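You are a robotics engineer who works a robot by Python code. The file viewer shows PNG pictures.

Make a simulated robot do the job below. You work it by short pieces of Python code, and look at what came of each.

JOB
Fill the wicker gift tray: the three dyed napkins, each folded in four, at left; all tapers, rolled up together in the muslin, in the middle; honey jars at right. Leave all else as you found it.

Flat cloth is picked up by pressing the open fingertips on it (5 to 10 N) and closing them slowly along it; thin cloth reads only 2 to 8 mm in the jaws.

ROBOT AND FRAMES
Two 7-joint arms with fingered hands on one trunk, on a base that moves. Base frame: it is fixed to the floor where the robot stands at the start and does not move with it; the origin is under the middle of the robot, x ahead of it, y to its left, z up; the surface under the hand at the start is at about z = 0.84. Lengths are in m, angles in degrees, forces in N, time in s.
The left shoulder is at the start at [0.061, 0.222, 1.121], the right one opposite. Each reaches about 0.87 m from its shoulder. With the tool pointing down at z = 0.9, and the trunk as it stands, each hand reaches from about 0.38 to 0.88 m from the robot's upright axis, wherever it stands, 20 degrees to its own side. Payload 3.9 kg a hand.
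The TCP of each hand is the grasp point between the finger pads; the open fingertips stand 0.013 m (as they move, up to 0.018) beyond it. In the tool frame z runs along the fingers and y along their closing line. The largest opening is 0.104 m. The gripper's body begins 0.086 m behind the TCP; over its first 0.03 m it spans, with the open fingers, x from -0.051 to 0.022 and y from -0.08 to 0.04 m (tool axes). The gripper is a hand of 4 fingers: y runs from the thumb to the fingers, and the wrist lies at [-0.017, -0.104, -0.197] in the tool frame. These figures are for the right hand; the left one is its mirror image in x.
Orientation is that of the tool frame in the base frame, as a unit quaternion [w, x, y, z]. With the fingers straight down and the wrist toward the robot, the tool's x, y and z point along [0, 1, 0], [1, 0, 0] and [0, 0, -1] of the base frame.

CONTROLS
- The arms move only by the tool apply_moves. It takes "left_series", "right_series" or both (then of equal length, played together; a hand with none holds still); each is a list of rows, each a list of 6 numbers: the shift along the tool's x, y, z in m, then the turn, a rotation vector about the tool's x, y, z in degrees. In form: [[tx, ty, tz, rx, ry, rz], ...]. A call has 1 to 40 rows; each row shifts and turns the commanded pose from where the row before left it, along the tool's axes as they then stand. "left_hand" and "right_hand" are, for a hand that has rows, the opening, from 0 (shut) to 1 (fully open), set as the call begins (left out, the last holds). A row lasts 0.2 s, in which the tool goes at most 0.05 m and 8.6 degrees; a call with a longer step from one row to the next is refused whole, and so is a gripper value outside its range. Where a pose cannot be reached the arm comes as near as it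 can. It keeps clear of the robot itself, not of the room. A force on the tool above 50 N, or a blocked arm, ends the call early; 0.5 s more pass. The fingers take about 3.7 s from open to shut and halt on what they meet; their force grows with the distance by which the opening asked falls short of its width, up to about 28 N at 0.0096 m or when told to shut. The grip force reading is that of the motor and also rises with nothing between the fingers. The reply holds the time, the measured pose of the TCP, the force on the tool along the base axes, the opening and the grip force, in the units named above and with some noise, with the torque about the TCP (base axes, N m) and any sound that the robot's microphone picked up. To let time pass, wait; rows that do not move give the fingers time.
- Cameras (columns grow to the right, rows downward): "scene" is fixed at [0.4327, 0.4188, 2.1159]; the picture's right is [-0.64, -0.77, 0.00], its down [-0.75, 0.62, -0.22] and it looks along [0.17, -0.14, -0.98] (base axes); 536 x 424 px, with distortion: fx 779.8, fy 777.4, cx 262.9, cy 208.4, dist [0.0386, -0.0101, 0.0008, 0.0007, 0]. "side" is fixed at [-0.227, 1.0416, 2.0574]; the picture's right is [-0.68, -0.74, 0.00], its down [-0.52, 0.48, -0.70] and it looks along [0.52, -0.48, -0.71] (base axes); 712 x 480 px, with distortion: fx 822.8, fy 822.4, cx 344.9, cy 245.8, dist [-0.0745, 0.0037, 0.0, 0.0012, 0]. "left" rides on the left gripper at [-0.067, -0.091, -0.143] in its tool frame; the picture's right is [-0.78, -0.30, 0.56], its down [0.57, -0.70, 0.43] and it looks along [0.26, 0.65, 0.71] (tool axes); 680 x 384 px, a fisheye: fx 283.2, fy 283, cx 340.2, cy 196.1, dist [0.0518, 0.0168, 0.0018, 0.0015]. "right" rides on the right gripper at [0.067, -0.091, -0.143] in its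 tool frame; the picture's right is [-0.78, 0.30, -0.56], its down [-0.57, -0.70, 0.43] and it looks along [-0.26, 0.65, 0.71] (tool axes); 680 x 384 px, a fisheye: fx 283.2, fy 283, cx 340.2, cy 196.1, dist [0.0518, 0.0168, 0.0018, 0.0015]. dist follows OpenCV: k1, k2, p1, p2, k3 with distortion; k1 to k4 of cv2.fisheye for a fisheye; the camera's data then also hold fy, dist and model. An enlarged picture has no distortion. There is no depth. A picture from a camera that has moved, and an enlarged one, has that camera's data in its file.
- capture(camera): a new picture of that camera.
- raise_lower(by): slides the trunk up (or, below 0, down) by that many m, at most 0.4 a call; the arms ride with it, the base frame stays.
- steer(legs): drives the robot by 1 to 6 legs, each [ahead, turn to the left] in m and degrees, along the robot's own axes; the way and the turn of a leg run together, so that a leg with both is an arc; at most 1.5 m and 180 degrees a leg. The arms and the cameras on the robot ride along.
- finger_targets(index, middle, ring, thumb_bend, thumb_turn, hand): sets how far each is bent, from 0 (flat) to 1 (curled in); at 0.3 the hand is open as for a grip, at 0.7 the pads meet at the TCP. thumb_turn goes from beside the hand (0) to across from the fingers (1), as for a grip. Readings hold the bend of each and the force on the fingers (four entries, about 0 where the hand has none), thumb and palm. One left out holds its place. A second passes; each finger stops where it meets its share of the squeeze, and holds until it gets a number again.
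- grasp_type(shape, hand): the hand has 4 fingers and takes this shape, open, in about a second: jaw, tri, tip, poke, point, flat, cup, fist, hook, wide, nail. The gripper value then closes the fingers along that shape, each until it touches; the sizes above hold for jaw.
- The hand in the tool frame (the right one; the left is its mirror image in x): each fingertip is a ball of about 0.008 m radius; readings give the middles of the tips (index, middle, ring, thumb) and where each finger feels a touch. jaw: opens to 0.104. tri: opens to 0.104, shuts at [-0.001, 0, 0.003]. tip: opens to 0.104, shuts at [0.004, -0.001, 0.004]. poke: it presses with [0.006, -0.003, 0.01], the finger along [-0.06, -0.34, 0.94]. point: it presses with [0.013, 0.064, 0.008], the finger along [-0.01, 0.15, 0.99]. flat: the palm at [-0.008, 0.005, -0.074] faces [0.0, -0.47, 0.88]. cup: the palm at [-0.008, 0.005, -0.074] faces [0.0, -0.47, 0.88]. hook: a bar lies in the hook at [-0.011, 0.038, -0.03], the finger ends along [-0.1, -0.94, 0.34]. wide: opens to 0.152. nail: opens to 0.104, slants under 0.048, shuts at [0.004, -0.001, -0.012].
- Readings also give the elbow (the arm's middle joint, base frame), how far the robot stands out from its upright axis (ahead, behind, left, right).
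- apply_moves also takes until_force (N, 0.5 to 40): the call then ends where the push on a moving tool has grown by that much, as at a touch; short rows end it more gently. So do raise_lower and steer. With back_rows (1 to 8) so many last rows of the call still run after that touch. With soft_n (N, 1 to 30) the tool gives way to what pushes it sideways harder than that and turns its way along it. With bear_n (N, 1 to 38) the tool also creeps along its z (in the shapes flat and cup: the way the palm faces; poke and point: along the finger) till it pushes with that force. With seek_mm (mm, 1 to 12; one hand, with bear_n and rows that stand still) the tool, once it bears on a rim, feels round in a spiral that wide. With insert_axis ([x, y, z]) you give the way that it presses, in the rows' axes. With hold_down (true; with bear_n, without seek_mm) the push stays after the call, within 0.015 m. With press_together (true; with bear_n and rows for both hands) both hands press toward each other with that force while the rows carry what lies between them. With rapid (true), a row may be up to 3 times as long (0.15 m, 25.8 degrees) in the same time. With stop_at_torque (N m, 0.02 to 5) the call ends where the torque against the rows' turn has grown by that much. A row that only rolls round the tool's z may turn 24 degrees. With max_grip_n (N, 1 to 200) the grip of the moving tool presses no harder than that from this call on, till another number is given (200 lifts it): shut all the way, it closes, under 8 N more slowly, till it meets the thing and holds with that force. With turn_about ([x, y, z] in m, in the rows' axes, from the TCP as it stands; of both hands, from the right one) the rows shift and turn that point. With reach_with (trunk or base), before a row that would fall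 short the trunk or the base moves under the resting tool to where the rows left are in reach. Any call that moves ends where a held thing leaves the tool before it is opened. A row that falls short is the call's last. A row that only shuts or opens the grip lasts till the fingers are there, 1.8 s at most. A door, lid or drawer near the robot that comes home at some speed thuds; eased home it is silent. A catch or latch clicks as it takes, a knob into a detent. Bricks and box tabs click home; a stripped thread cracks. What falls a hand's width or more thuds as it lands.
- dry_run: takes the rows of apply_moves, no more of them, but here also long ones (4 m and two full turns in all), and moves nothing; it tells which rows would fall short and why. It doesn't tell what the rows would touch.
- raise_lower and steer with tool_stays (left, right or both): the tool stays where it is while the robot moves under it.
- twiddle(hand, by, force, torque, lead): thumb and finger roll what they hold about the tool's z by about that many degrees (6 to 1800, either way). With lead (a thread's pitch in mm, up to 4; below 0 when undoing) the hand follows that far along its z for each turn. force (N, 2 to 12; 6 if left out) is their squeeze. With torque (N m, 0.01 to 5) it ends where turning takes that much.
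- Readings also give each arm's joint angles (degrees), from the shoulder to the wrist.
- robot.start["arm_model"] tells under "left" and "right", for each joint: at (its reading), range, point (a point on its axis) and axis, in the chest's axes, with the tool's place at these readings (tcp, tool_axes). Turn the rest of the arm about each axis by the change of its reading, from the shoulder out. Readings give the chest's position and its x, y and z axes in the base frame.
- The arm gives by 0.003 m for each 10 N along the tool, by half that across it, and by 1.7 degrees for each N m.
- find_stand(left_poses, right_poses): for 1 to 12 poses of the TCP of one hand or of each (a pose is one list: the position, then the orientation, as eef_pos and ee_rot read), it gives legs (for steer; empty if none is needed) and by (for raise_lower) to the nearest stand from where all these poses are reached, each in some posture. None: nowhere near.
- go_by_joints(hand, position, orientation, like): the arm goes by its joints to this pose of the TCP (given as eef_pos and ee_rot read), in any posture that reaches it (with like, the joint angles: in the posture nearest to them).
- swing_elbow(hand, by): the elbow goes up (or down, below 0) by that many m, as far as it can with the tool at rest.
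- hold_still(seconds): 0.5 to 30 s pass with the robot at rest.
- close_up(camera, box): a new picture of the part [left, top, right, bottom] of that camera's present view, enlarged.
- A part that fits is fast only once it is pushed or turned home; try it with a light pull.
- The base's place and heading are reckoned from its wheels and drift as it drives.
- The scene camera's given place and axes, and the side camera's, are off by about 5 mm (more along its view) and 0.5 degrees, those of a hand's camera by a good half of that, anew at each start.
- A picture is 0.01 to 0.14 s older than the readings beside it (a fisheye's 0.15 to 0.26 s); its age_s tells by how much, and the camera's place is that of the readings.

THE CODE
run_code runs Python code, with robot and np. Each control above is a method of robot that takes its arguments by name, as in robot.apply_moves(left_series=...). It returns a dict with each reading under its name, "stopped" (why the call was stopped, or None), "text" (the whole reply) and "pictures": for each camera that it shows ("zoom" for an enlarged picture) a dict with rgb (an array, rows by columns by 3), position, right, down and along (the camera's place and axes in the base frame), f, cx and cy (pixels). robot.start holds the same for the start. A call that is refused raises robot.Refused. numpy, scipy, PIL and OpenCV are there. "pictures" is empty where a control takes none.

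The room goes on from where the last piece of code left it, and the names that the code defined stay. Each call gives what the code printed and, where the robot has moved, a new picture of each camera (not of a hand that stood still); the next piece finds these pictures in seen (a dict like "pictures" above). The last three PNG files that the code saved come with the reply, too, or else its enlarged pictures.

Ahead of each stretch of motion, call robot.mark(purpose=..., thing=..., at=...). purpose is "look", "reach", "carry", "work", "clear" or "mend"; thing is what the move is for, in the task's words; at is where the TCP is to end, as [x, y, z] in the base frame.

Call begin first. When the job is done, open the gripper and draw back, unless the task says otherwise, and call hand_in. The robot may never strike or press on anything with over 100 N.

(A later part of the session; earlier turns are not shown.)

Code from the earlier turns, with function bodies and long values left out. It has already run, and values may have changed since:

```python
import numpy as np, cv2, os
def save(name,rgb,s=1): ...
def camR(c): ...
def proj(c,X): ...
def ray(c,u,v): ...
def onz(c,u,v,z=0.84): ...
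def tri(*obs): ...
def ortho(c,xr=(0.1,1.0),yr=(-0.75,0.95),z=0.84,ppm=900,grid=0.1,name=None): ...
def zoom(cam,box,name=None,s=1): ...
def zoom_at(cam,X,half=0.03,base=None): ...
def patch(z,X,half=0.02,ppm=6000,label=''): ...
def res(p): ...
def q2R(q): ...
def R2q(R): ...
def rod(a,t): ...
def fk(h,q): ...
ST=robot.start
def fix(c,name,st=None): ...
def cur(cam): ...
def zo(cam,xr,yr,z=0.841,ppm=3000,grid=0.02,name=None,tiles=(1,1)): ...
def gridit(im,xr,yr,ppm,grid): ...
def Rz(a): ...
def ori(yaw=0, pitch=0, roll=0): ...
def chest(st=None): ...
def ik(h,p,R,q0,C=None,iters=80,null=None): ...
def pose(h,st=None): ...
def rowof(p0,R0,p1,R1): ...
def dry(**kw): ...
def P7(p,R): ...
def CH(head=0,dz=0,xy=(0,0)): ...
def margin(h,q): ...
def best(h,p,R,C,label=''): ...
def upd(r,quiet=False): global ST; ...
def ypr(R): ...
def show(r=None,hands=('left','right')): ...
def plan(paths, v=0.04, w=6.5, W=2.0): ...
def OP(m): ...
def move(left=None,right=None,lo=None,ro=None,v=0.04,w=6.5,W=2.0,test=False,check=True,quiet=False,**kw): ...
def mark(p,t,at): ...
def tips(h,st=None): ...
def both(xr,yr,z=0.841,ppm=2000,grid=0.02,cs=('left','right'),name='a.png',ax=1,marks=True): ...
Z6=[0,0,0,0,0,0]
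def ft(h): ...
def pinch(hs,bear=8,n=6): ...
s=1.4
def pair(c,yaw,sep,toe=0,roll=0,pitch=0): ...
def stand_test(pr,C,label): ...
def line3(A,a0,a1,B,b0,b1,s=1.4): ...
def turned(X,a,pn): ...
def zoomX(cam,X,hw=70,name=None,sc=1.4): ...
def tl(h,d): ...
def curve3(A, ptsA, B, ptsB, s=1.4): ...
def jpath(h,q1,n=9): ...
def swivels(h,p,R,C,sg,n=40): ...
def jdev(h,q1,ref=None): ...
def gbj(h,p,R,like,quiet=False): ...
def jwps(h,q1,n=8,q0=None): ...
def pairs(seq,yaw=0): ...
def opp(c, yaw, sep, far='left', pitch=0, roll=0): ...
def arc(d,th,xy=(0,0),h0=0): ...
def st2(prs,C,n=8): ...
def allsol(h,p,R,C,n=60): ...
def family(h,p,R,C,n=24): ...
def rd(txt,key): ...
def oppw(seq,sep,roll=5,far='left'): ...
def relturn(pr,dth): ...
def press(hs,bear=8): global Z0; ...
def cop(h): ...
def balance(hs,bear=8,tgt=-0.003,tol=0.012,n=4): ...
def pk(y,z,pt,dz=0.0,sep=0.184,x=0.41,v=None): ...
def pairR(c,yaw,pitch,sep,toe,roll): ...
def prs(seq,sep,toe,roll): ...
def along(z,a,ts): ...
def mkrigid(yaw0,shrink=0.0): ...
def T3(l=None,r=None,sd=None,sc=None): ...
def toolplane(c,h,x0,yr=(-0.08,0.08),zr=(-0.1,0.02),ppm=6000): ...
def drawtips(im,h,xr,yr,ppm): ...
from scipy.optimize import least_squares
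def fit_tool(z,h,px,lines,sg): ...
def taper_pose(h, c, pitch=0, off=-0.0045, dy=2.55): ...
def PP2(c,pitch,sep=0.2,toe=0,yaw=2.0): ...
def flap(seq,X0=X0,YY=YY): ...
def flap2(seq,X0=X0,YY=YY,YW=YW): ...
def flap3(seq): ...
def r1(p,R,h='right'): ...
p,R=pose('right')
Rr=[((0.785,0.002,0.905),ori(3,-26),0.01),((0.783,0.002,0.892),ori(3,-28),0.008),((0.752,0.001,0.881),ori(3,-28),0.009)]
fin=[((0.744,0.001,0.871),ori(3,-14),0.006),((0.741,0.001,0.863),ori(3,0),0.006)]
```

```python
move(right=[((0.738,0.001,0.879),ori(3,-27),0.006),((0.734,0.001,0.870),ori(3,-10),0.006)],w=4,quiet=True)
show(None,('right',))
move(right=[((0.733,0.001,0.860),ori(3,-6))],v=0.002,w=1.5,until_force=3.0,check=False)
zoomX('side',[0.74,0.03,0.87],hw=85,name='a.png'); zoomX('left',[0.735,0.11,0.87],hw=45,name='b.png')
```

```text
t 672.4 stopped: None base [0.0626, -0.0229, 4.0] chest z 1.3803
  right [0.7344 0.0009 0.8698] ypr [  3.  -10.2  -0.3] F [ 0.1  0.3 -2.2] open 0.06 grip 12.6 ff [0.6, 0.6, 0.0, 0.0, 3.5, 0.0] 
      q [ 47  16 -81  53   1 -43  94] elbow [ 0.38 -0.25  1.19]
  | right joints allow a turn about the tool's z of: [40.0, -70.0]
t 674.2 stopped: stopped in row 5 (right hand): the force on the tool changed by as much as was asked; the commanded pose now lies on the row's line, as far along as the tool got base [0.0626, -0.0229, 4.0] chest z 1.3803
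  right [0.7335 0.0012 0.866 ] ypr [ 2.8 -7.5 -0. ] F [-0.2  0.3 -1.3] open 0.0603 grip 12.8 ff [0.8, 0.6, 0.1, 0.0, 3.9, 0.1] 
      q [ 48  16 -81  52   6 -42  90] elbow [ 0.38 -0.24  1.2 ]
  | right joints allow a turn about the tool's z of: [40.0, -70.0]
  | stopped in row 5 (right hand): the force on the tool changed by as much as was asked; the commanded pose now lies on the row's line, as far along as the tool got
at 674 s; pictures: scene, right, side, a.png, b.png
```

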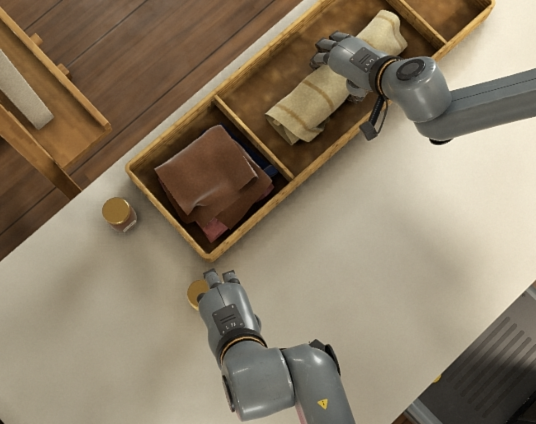

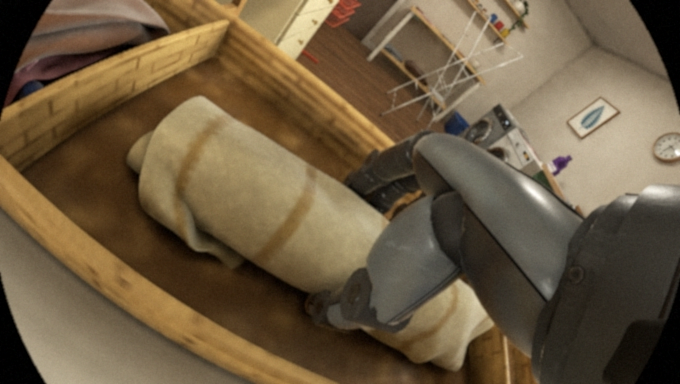

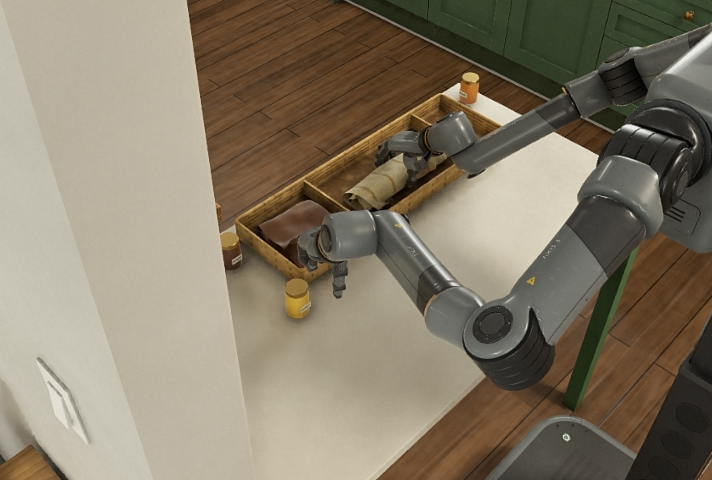

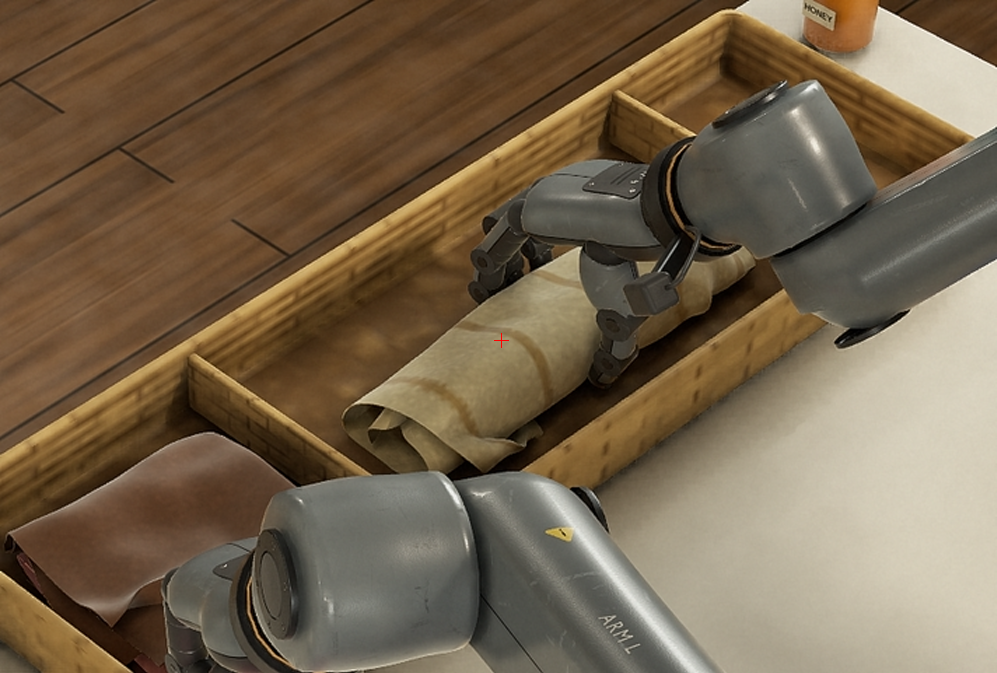

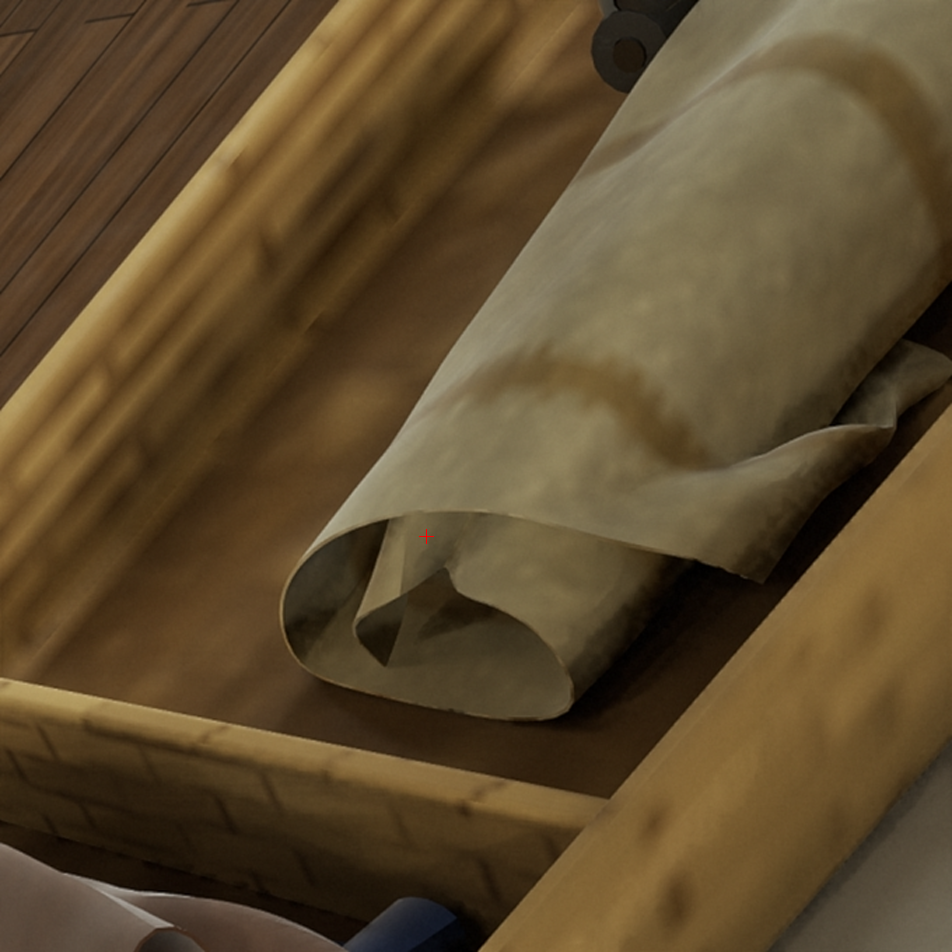

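```python
move(right=[((0.7335,0.001,0.8625),ori(3,-5))],v=0.002,w=1.5,check=False)
mark('clear','rolled tapers',(0.735,0.001,0.945))
upd(robot.apply_moves(right_series=[[0,0,-0.0005,0,0,0]]*2+[Z6]*3,right_hand=OP(0.092)),True); show(None,('right',))
move(right=[((0.735,0.001,0.895),ori(3,-4),0.01),((0.735,0.0,0.945),ori(3,0),0.025)])
zoomX('side',[0.74,0.0,0.87],hw=90,name='a.png'); zoomX('left',[0.735,0.11,0.87],hw=45,name='b.png')
zo('scene',(0.62,0.87),(-0.19,0.20),z=0.87,ppm=2400,grid=0.02,name='c.png',tiles=(1,2))
```

```text
t 675.2 stopped: None base [0.0626, -0.0229, 4.0] chest z 1.3802
  right [0.7336 0.0009 0.8642] ypr [ 2.9 -5.2  0. ] F [0.6 0.2 1.5] open 0.0603 grip 13.2 ff [0.8, 0.6, 0.0, 0.0, 5.8, 0.1] 
      q [ 49  15 -80  50  10 -42  86] elbow [ 0.38 -0.24  1.2 ]
  | right joints allow a turn about the tool's z of: [40.0, -40.0]
t 677.6 stopped: None base [0.0626, -0.0229, 4.0] chest z 1.3802
  right [0.7331 0.0006 0.8638] ypr [ 2.9 -5.1 -0. ] F [-0.5  0.4  1. ] open 0.0927 grip 0.0 ff [0.0, 0.0, 0.0, 0.0, 0.7, 0.0] 
      q [ 49  15 -80  50  10 -42  86] elbow [ 0.38 -0.24  1.2 ]
  | right joints allow a turn about the tool's z of: [40.0, -40.0]
t 679.5 stopped: None base [0.0626, -0.0229, 4.0] chest z 1.3806
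  right [0.7351 0.     0.9445] ypr [ 3.1 -0.1  0.2] F [-0.1  0.5  0. ] open 0.093 grip 0.0 ff [0.1, 0.0, 0.0, 0.0, 0.0, 0.1] 
      q [ 54  24 -75  68  24 -55  76] elbow [ 0.4  -0.27  1.23]
  | right joints allow a turn about the tool's z of: [60.0, -40.0]
at 680 s; pictures: scene, right, side, a.png, b.png, c.png
```

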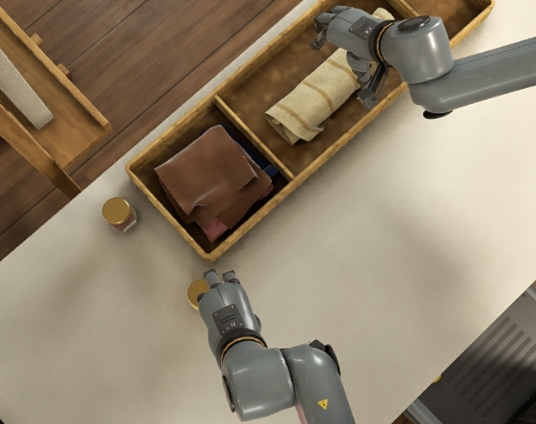

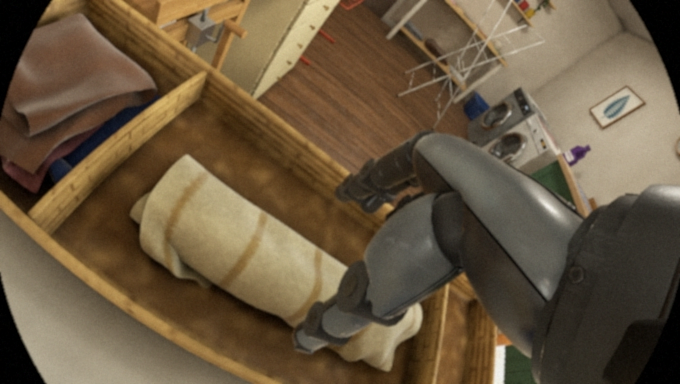

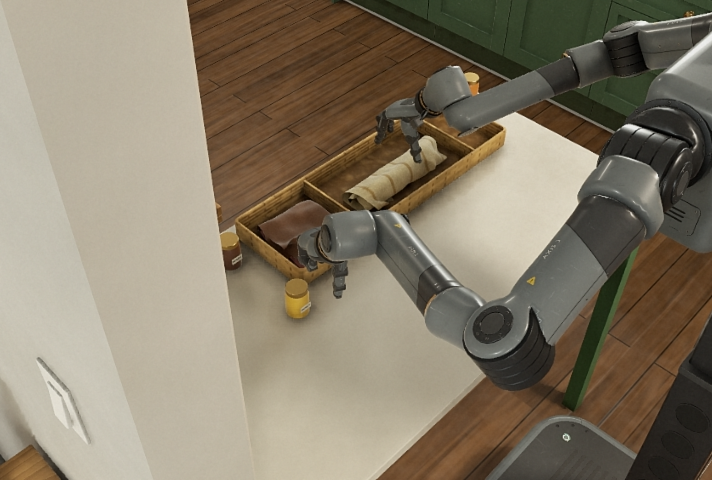

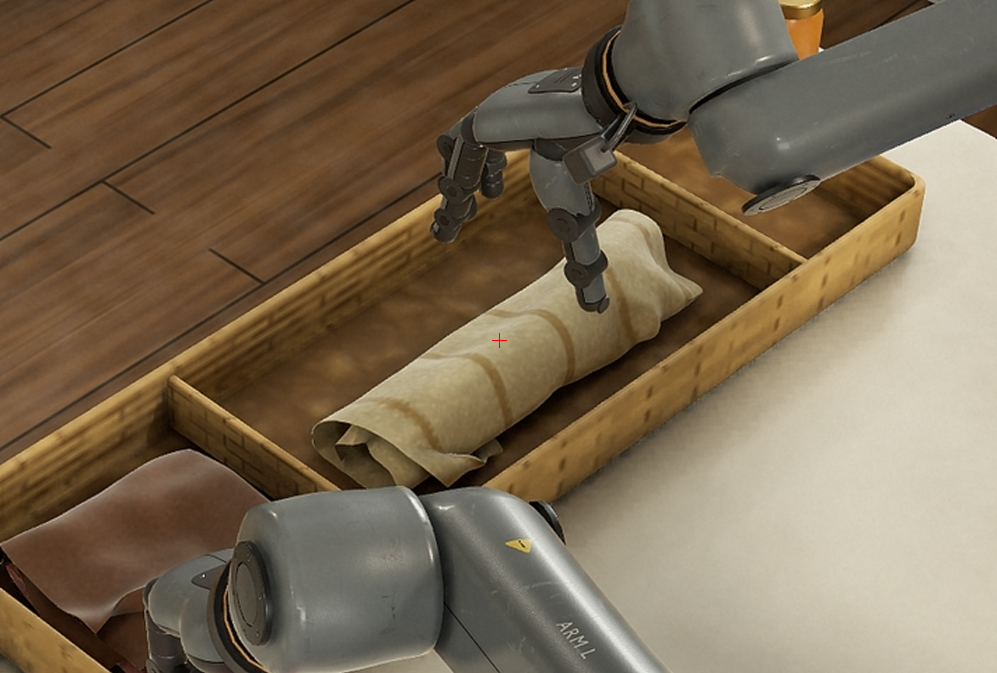

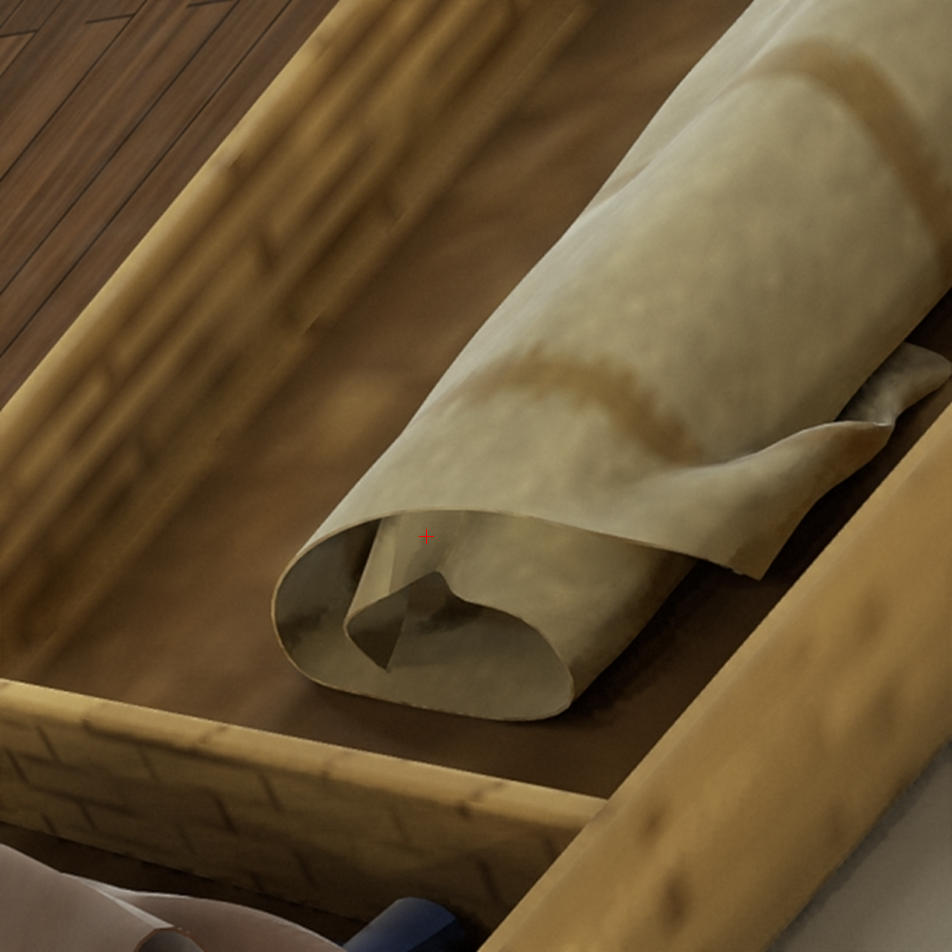

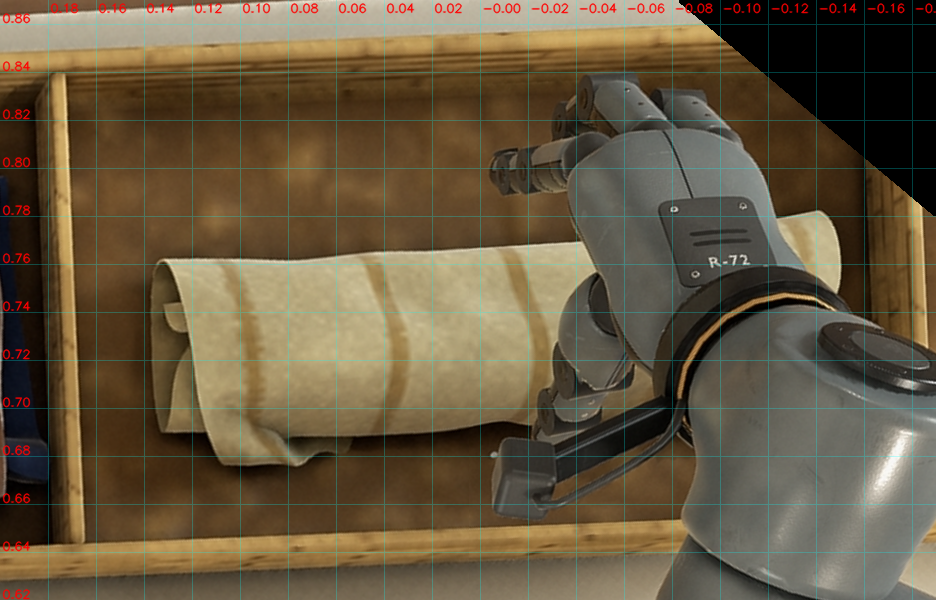

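```python
PJ={'Y':r1((0.590,0.405,0.90),ori(-40),'left'),'B':r1((0.779,0.425,0.90),ori(-30),'left'),'B60':r1((0.779,0.425,0.90),ori(-60),'left'),'mid':r1((0.751,-0.23,0.905),ori(-70),'left'),'midup':r1((0.751,-0.2,0.98),ori(-70),'left'),'near':r1((0.691,-0.233,0.905),ori(-60),'left'),'O':r1((0.828,-0.355,0.91),ori(0)),'far':r1((0.811,-0.227,0.915),ori(0)),'farup':r1((0.811,-0.227,0.975),ori(0))}
print(list(PJ))
for d,th in ((0.11,0),(0.14,0),(0.14,-6),(0.16,-4)):
    xy,hd=arc(d,th,(0.0626,-0.0229),4.0)
    for dz in (0.26,0.20):
        print(np.round(xy,3),hd,dz,st2(list(PJ.values()),CH(hd,dz,xy),n=8))
zs=zoomX('side',[0.83,-0.355,0.885],hw=30,name='a.png')
zr=zoomX('right',[0.78,-0.24,0.885],hw=60,name='b.png')
zc=zoomX('scene',[0.93,0.43,0.95],hw=110,name='c.png')
```

```text
['Y', 'B', 'B60', 'mid', 'midup', 'near', 'O', 'far', 'farup']
[ 0.172 -0.015] 4.0 0.26 l  44 | l  57 | l  -- | l  -- | l  27 | l  21 | r  65 | r  57 | r  48 |
[ 0.172 -0.015] 4.0 0.2 l  35 | l  69 | l  40 | l  13 | l  33 | l  27 | r  57 | r  50 | r  42 |
[ 0.202 -0.013] 4.0 0.26 l  39 | l  68 | l  39 | l  12 | l  31 | l  24 | r  59 | r  52 | r  43 |
[ 0.202 -0.013] 4.0 0.2 l  30 | l  64 | l  49 | l  23 | l  35 | l  27 | r  51 | r  45 | r  37 |
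[ 0.203 -0.02 ] -2.0 0.26 l  38 | l  58 | l  44 | l  28 | l  38 | l  34 | r  63 | r  57 | r  49 |
[ 0.203 -0.02 ] -2.0 0.2 l  30 | l  61 | l  40 | l  33 | l  47 | l  39 | r  55 | r  49 | r  40 |
[ 0.222 -0.017] 0.0 0.26 l  36 | l  67 | l  54 | l  26 | l  40 | l  31 | r  57 | r  51 | r  41 |
[ 0.222 -0.017] 0.0 0.2 l  28 | l  58 | l  52 | l  32 | l  45 | l  33 | r  48 | r  43 | r  37 |
at 680 s; pictures: a.png, b.png, c.png
```

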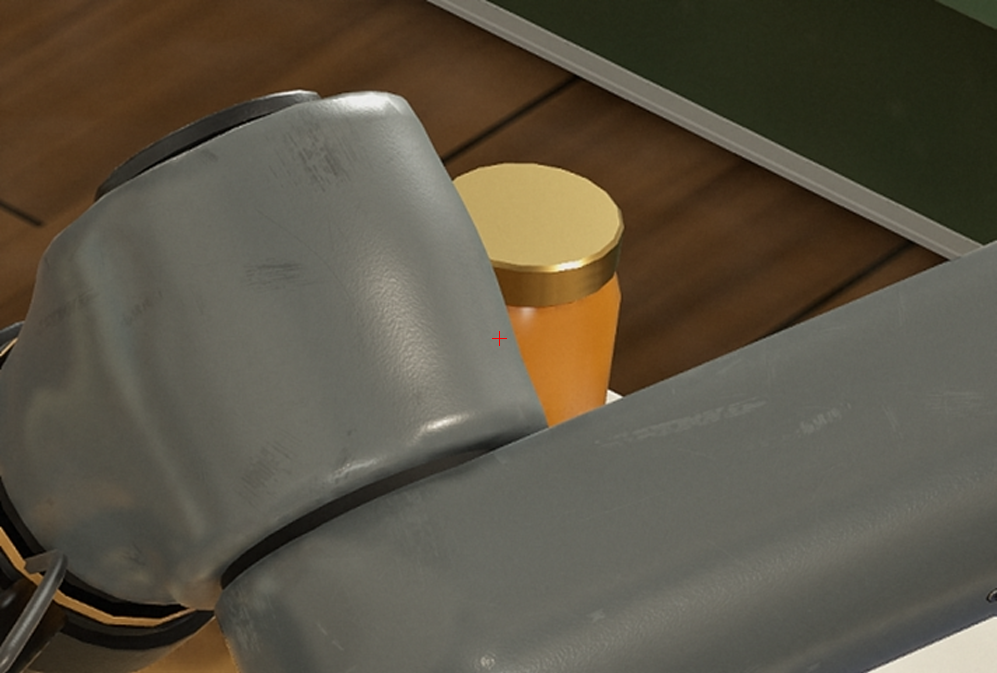

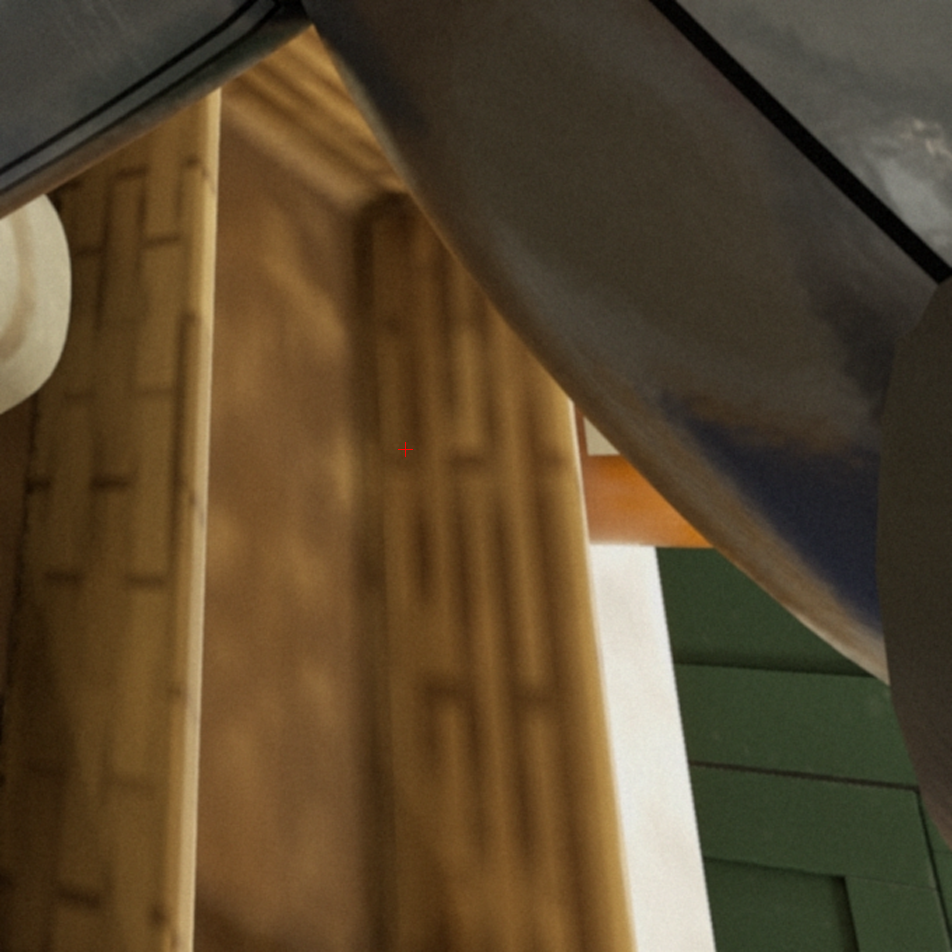

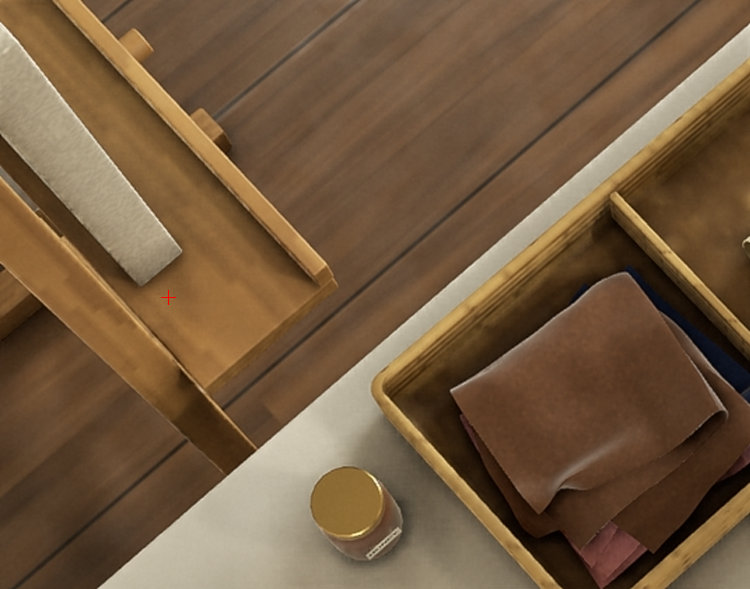

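```python
zl=zoomX('left',[0.93,0.40,0.92],hw=75,name='a.png')
zs=zoomX('side',[0.90,0.42,0.9],hw=50,name='b.png')
print([np.round(onz(zc,337/s,284/s,z),3) for z in (0.7,0.8,0.9,1.0)])
```

```text
[array([0.968, 0.335, 0.7  ]), array([0.93 , 0.341, 0.8  ]), array([0.892, 0.347, 0.9  ]), array([0.854, 0.353, 1.   ])]
at 680 s; pictures: a.png, b.png
```

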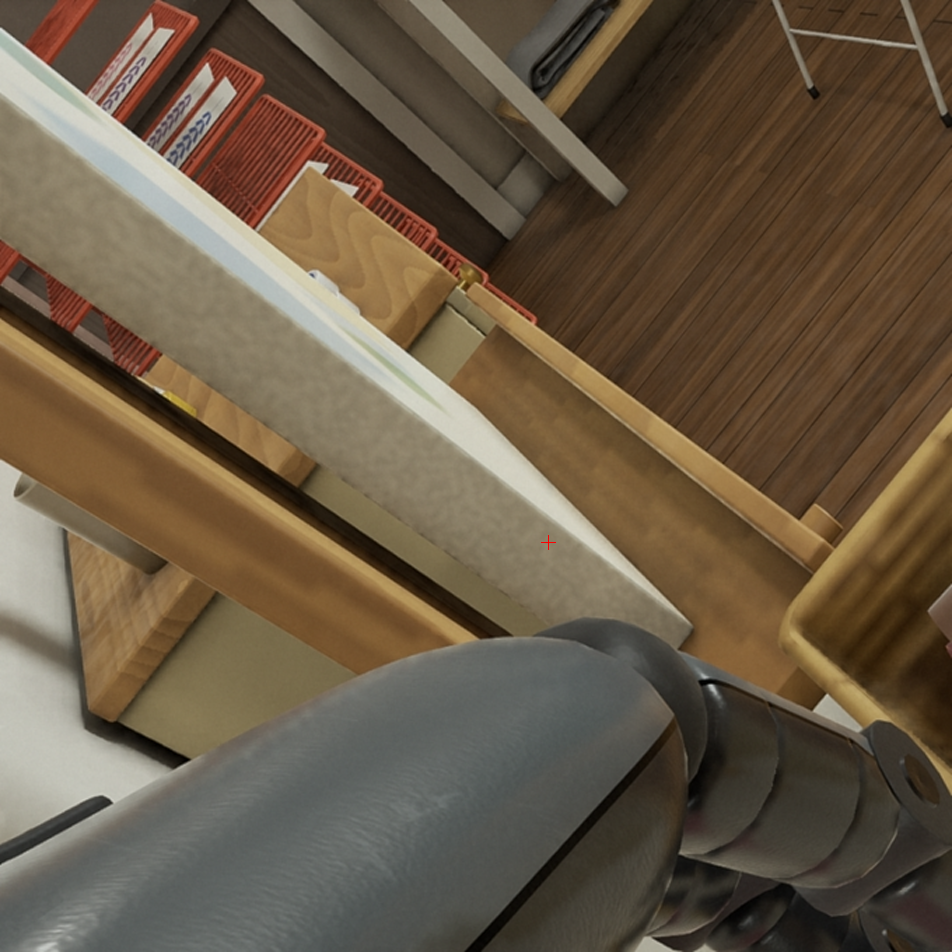

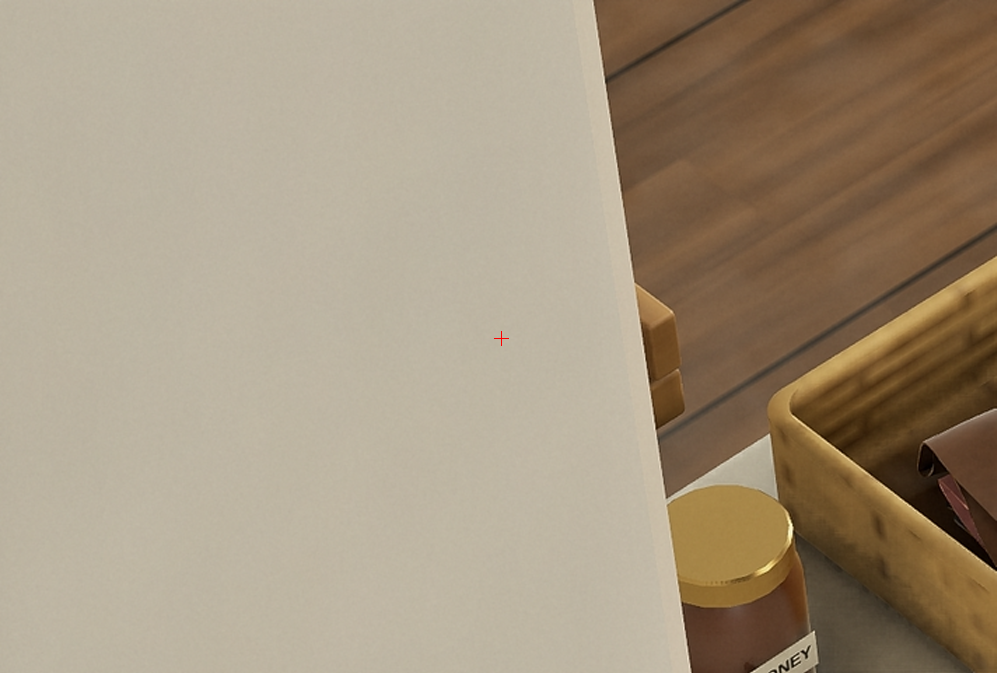

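```python
print('ledge',T3(sd=(681,370),sc=(337,284)))
mark('reach','honey jars',(0.80,-0.352,0.965))
upd(robot.steer(legs=[[0.14,-6]]),True); show(None,('left','right'))
upd(robot.grasp_type(shape='tri',hand='right'),True)
L=[((0.765,0.432,0.95),ori(-45,0))]
Rr=[((0.815,-0.352,0.965),ori(0,0))]
if move(left=L,right=Rr,test=True):
    move(left=L,right=Rr,lo=0.068,ro=0.07,v=0.035)
    zl=zoomX('left',[0.779,0.425,0.88],hw=70,name='a.png'); zr=zoomX('right',[0.828,-0.355,0.885],hw=70,name='b.png')
```

```text
ledge (array([0.9217, 0.3432, 0.8236]), [0.0012, 0.0012])
t 681.5 stopped: None base [0.2018, -0.0233, -2.2] chest z 1.3808
  left [0.71   0.3308 0.9749] ypr [-21.1  -0.2  -0.1] F [-0.6  0.5 -0.7] open 0.0699 grip 0.1 ff [0.1, 0.0, 0.1, 0.1, 0.1, 0.0] 
      q [ -8  67 -18 113  52 -40  11] elbow [0.29 0.46 1.26]
  right [ 0.8748 -0.0689  0.9445] ypr [-3.  -0.1  0.1] F [0.1 0.5 0. ] open 0.093 grip 0.0 ff [0.0, 0.0, 0.0, 0.0, 0.0, 0.0] 
      q [ 54  24 -75  68  24 -55  75] elbow [ 0.52 -0.3   1.23]
10 rows; every row is in reach
t 684.9 stopped: None base [0.2016, -0.0233, -2.2] chest z 1.3804
  left [0.7657 0.4317 0.95  ] ypr [-45.1  -0.2   0.2] F [-0.4  0.1 -0.1] open 0.0693 grip 0.1 ff [0.1, 0.1, 0.0, 0.1, 0.0, 0.1] 
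      q [ 15  63 -20  74  97 -55 -57] elbow [0.37 0.44 1.25]
  right [ 0.8156 -0.352   0.9654] ypr [0.2 0.2 0.2] F [-0.3  0.1  0. ] open 0.0714 grip 0.0 ff [0.0, 0.0, 0.0, 0.0, 0.1, 0.0] 
      q [ 40  67 -69  93  36 -36  60] elbow [ 0.41 -0.49  1.3 ]
  | left joints allow a turn about the tool's z of: [40.0, -200.0]
  | right joints allow a turn about the tool's z of: [130.0, -20.0]
at 685 s; pictures: scene, right, left, side, a.png, b.png
```

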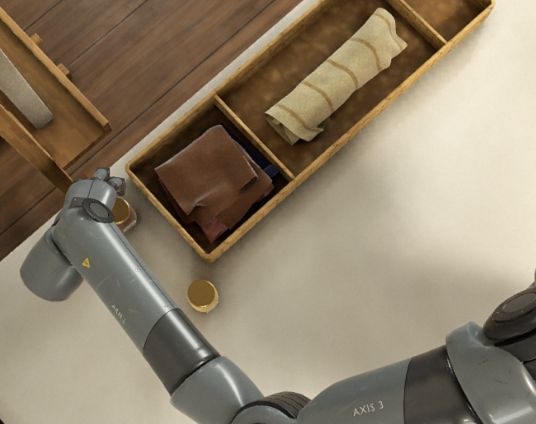

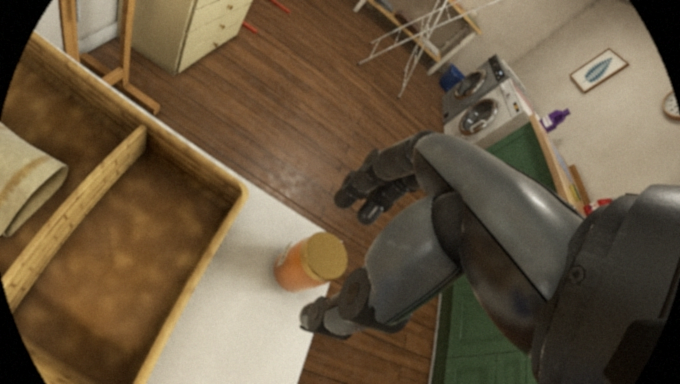

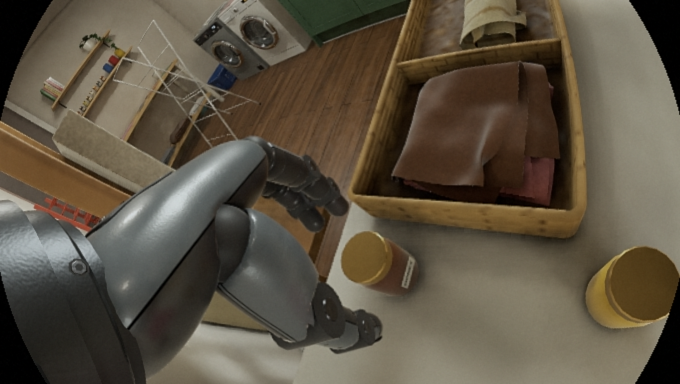

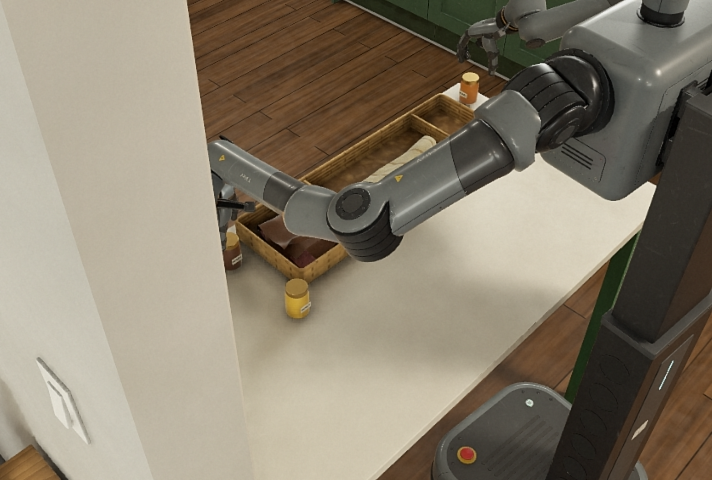

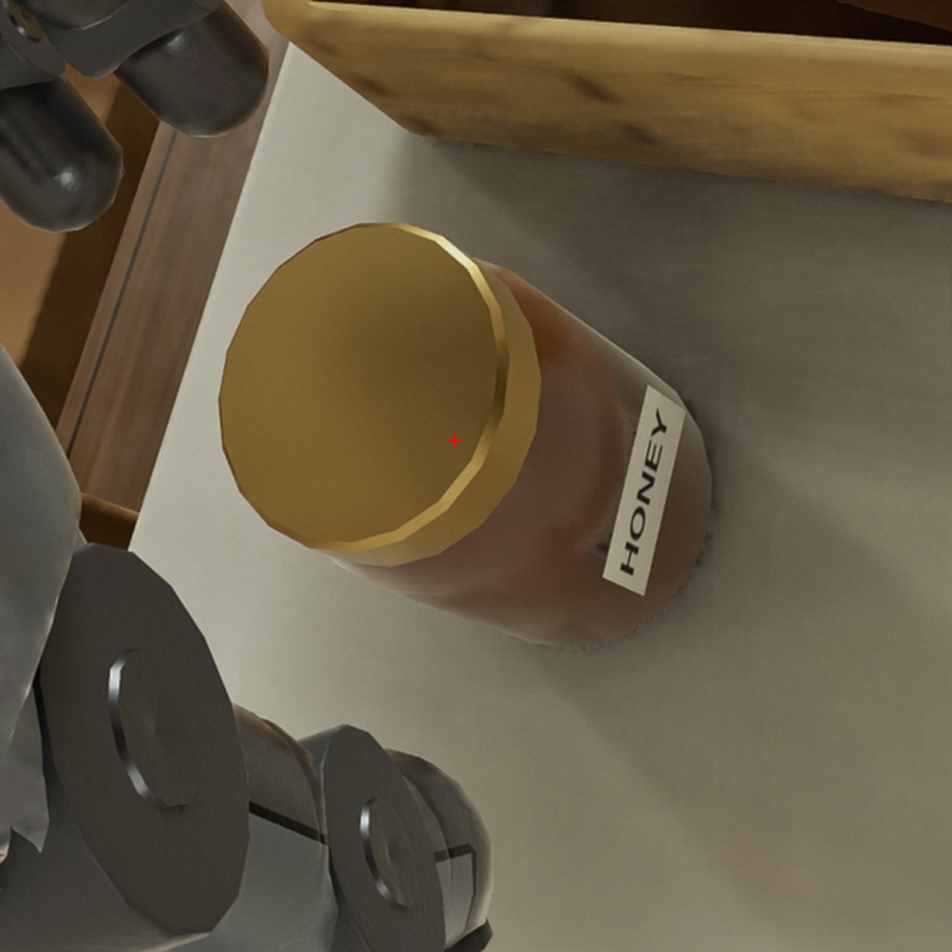

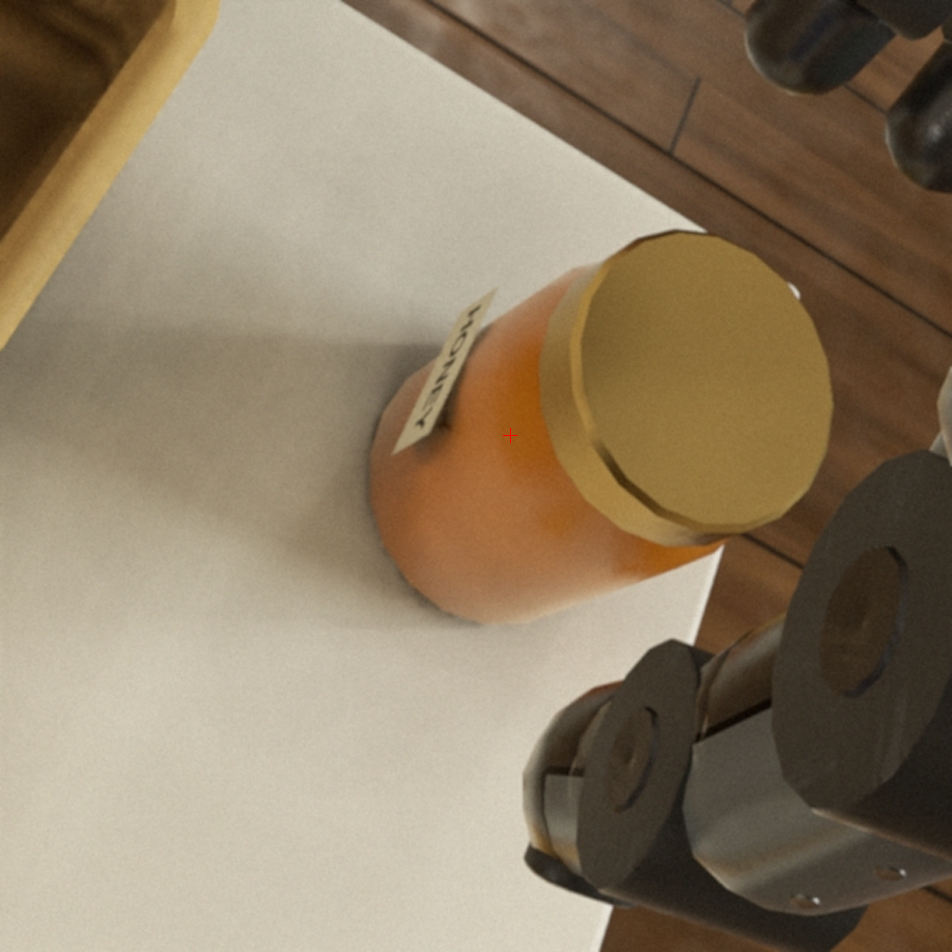

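```python
def fitjar(z,top,base,x0,zt=0.841):
    def res(v):
        cx,cy,H,rl,rb=v; r=[]
        for u,w in top: r.append(np.linalg.norm(onz(z,u/s,w/s,zt+H)[:2]-[cx,cy])-rl)
        for u,w in base: r.append(np.linalg.norm(onz(z,u/s,w/s,zt+0.002)[:2]-[cx,cy])-rb)
        r.append((rb-rl*1.04)*0.5)
        return np.array(r)*1000
    o=least_squares(res,list(x0)+[0.07,0.021,0.022]); return np.round(o.x,4),np.round(np.abs(o.fun).max(),2)
print(fitjar(zl,[(220,405),(262,290),(365,224),(445,240),(503,312),(508,375),(470,482),(375,548),(310,547),(240,490)],[(686,405),(712,480),(700,555),(645,618),(575,646),(515,638)],(0.779,0.425),0.840))
print(fitjar(zr,[(672,231),(750,252),(815,335),(832,415),(795,500),(720,533),(640,505),(578,410),(580,325),(620,252)],[(410,378),(376,435),(372,505),(405,575),(480,621),(525,620)],(0.83,-0.36),0.842))
a=zo('right',(0.64,0.88),(-0.32,-0.15),z=0.889,ppm=3000,grid=0.01,tiles=(2,1)); save('a.png',a)
```

```text
(array([0.7797, 0.4238, 0.0661, 0.0212, 0.0226]), np.float64(0.65))
(array([ 0.839 , -0.3694,  0.068 ,  0.0211,  0.0225]), np.float64(0.79))
at 685 s; pictures: a.png
```

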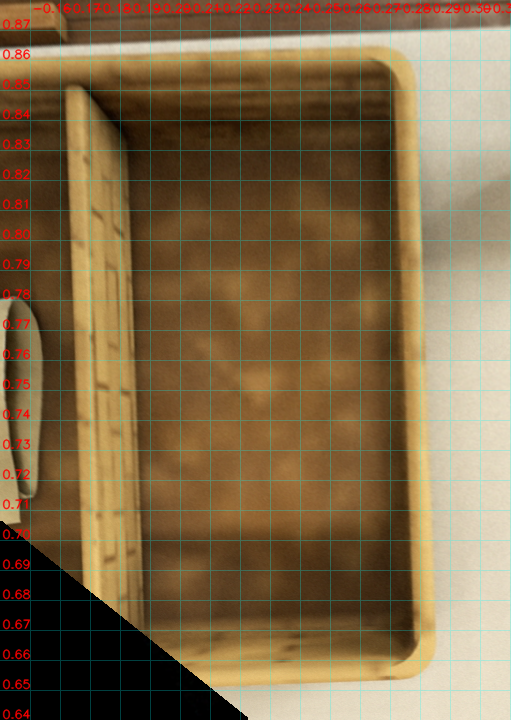

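```python
def jarpose(h,xy,z,yaw):
    R=ori(yaw); return np.array([xy[0],xy[1],z])+R@np.array([0,0.0015,0]),R
gL,RL=jarpose('left',(0.7797,0.4238),0.889,-45); gR,RR=jarpose('right',(0.839,-0.3694),0.891,0)
mark('reach','honey jars',gR)
move(left=[(gL+[0,0,0.042],RL,0.02),(gL,RL,0.015)],right=[(gR+[0,0,0.044],RR,0.02),(gR,RR,0.015)],lo=0.064,ro=0.064)
zl=zoomX('left',gL,hw=90,name='a.png'); zr=zoomX('right',gR,hw=90,name='b.png')
```

```text
t 686.8 stopped: None base [0.2017, -0.0233, -2.2] chest z 1.3808
  left [0.7799 0.4224 0.8889] ypr [-45.1   0.3  -0. ] F [-0.4  0.1 -0.3] open 0.0639 grip 0.0 ff [0.0, 0.1, 0.1, 0.0, 0.0, 0.0] 
      q [ 22  53 -24  60  94 -54 -64] elbow [0.41 0.41 1.22]
  right [ 0.8402 -0.3691  0.8911] ypr [ 0.2 -0.2 -0.2] F [ 0.1  0.3 -0.1] open 0.066 grip 0.1 ff [0.1, 0.0, 0.0, 0.0, 0.0, 0.1] 
      q [ 40  55 -73  73  35 -27  57] elbow [ 0.43 -0.45  1.26]
  | left joints allow a turn about the tool's z of: [20.0, -170.0]
  | right joints allow a turn about the tool's z of: [100.0, -10.0]
at 687 s; pictures: scene, right, left, side, a.png, b.png
```

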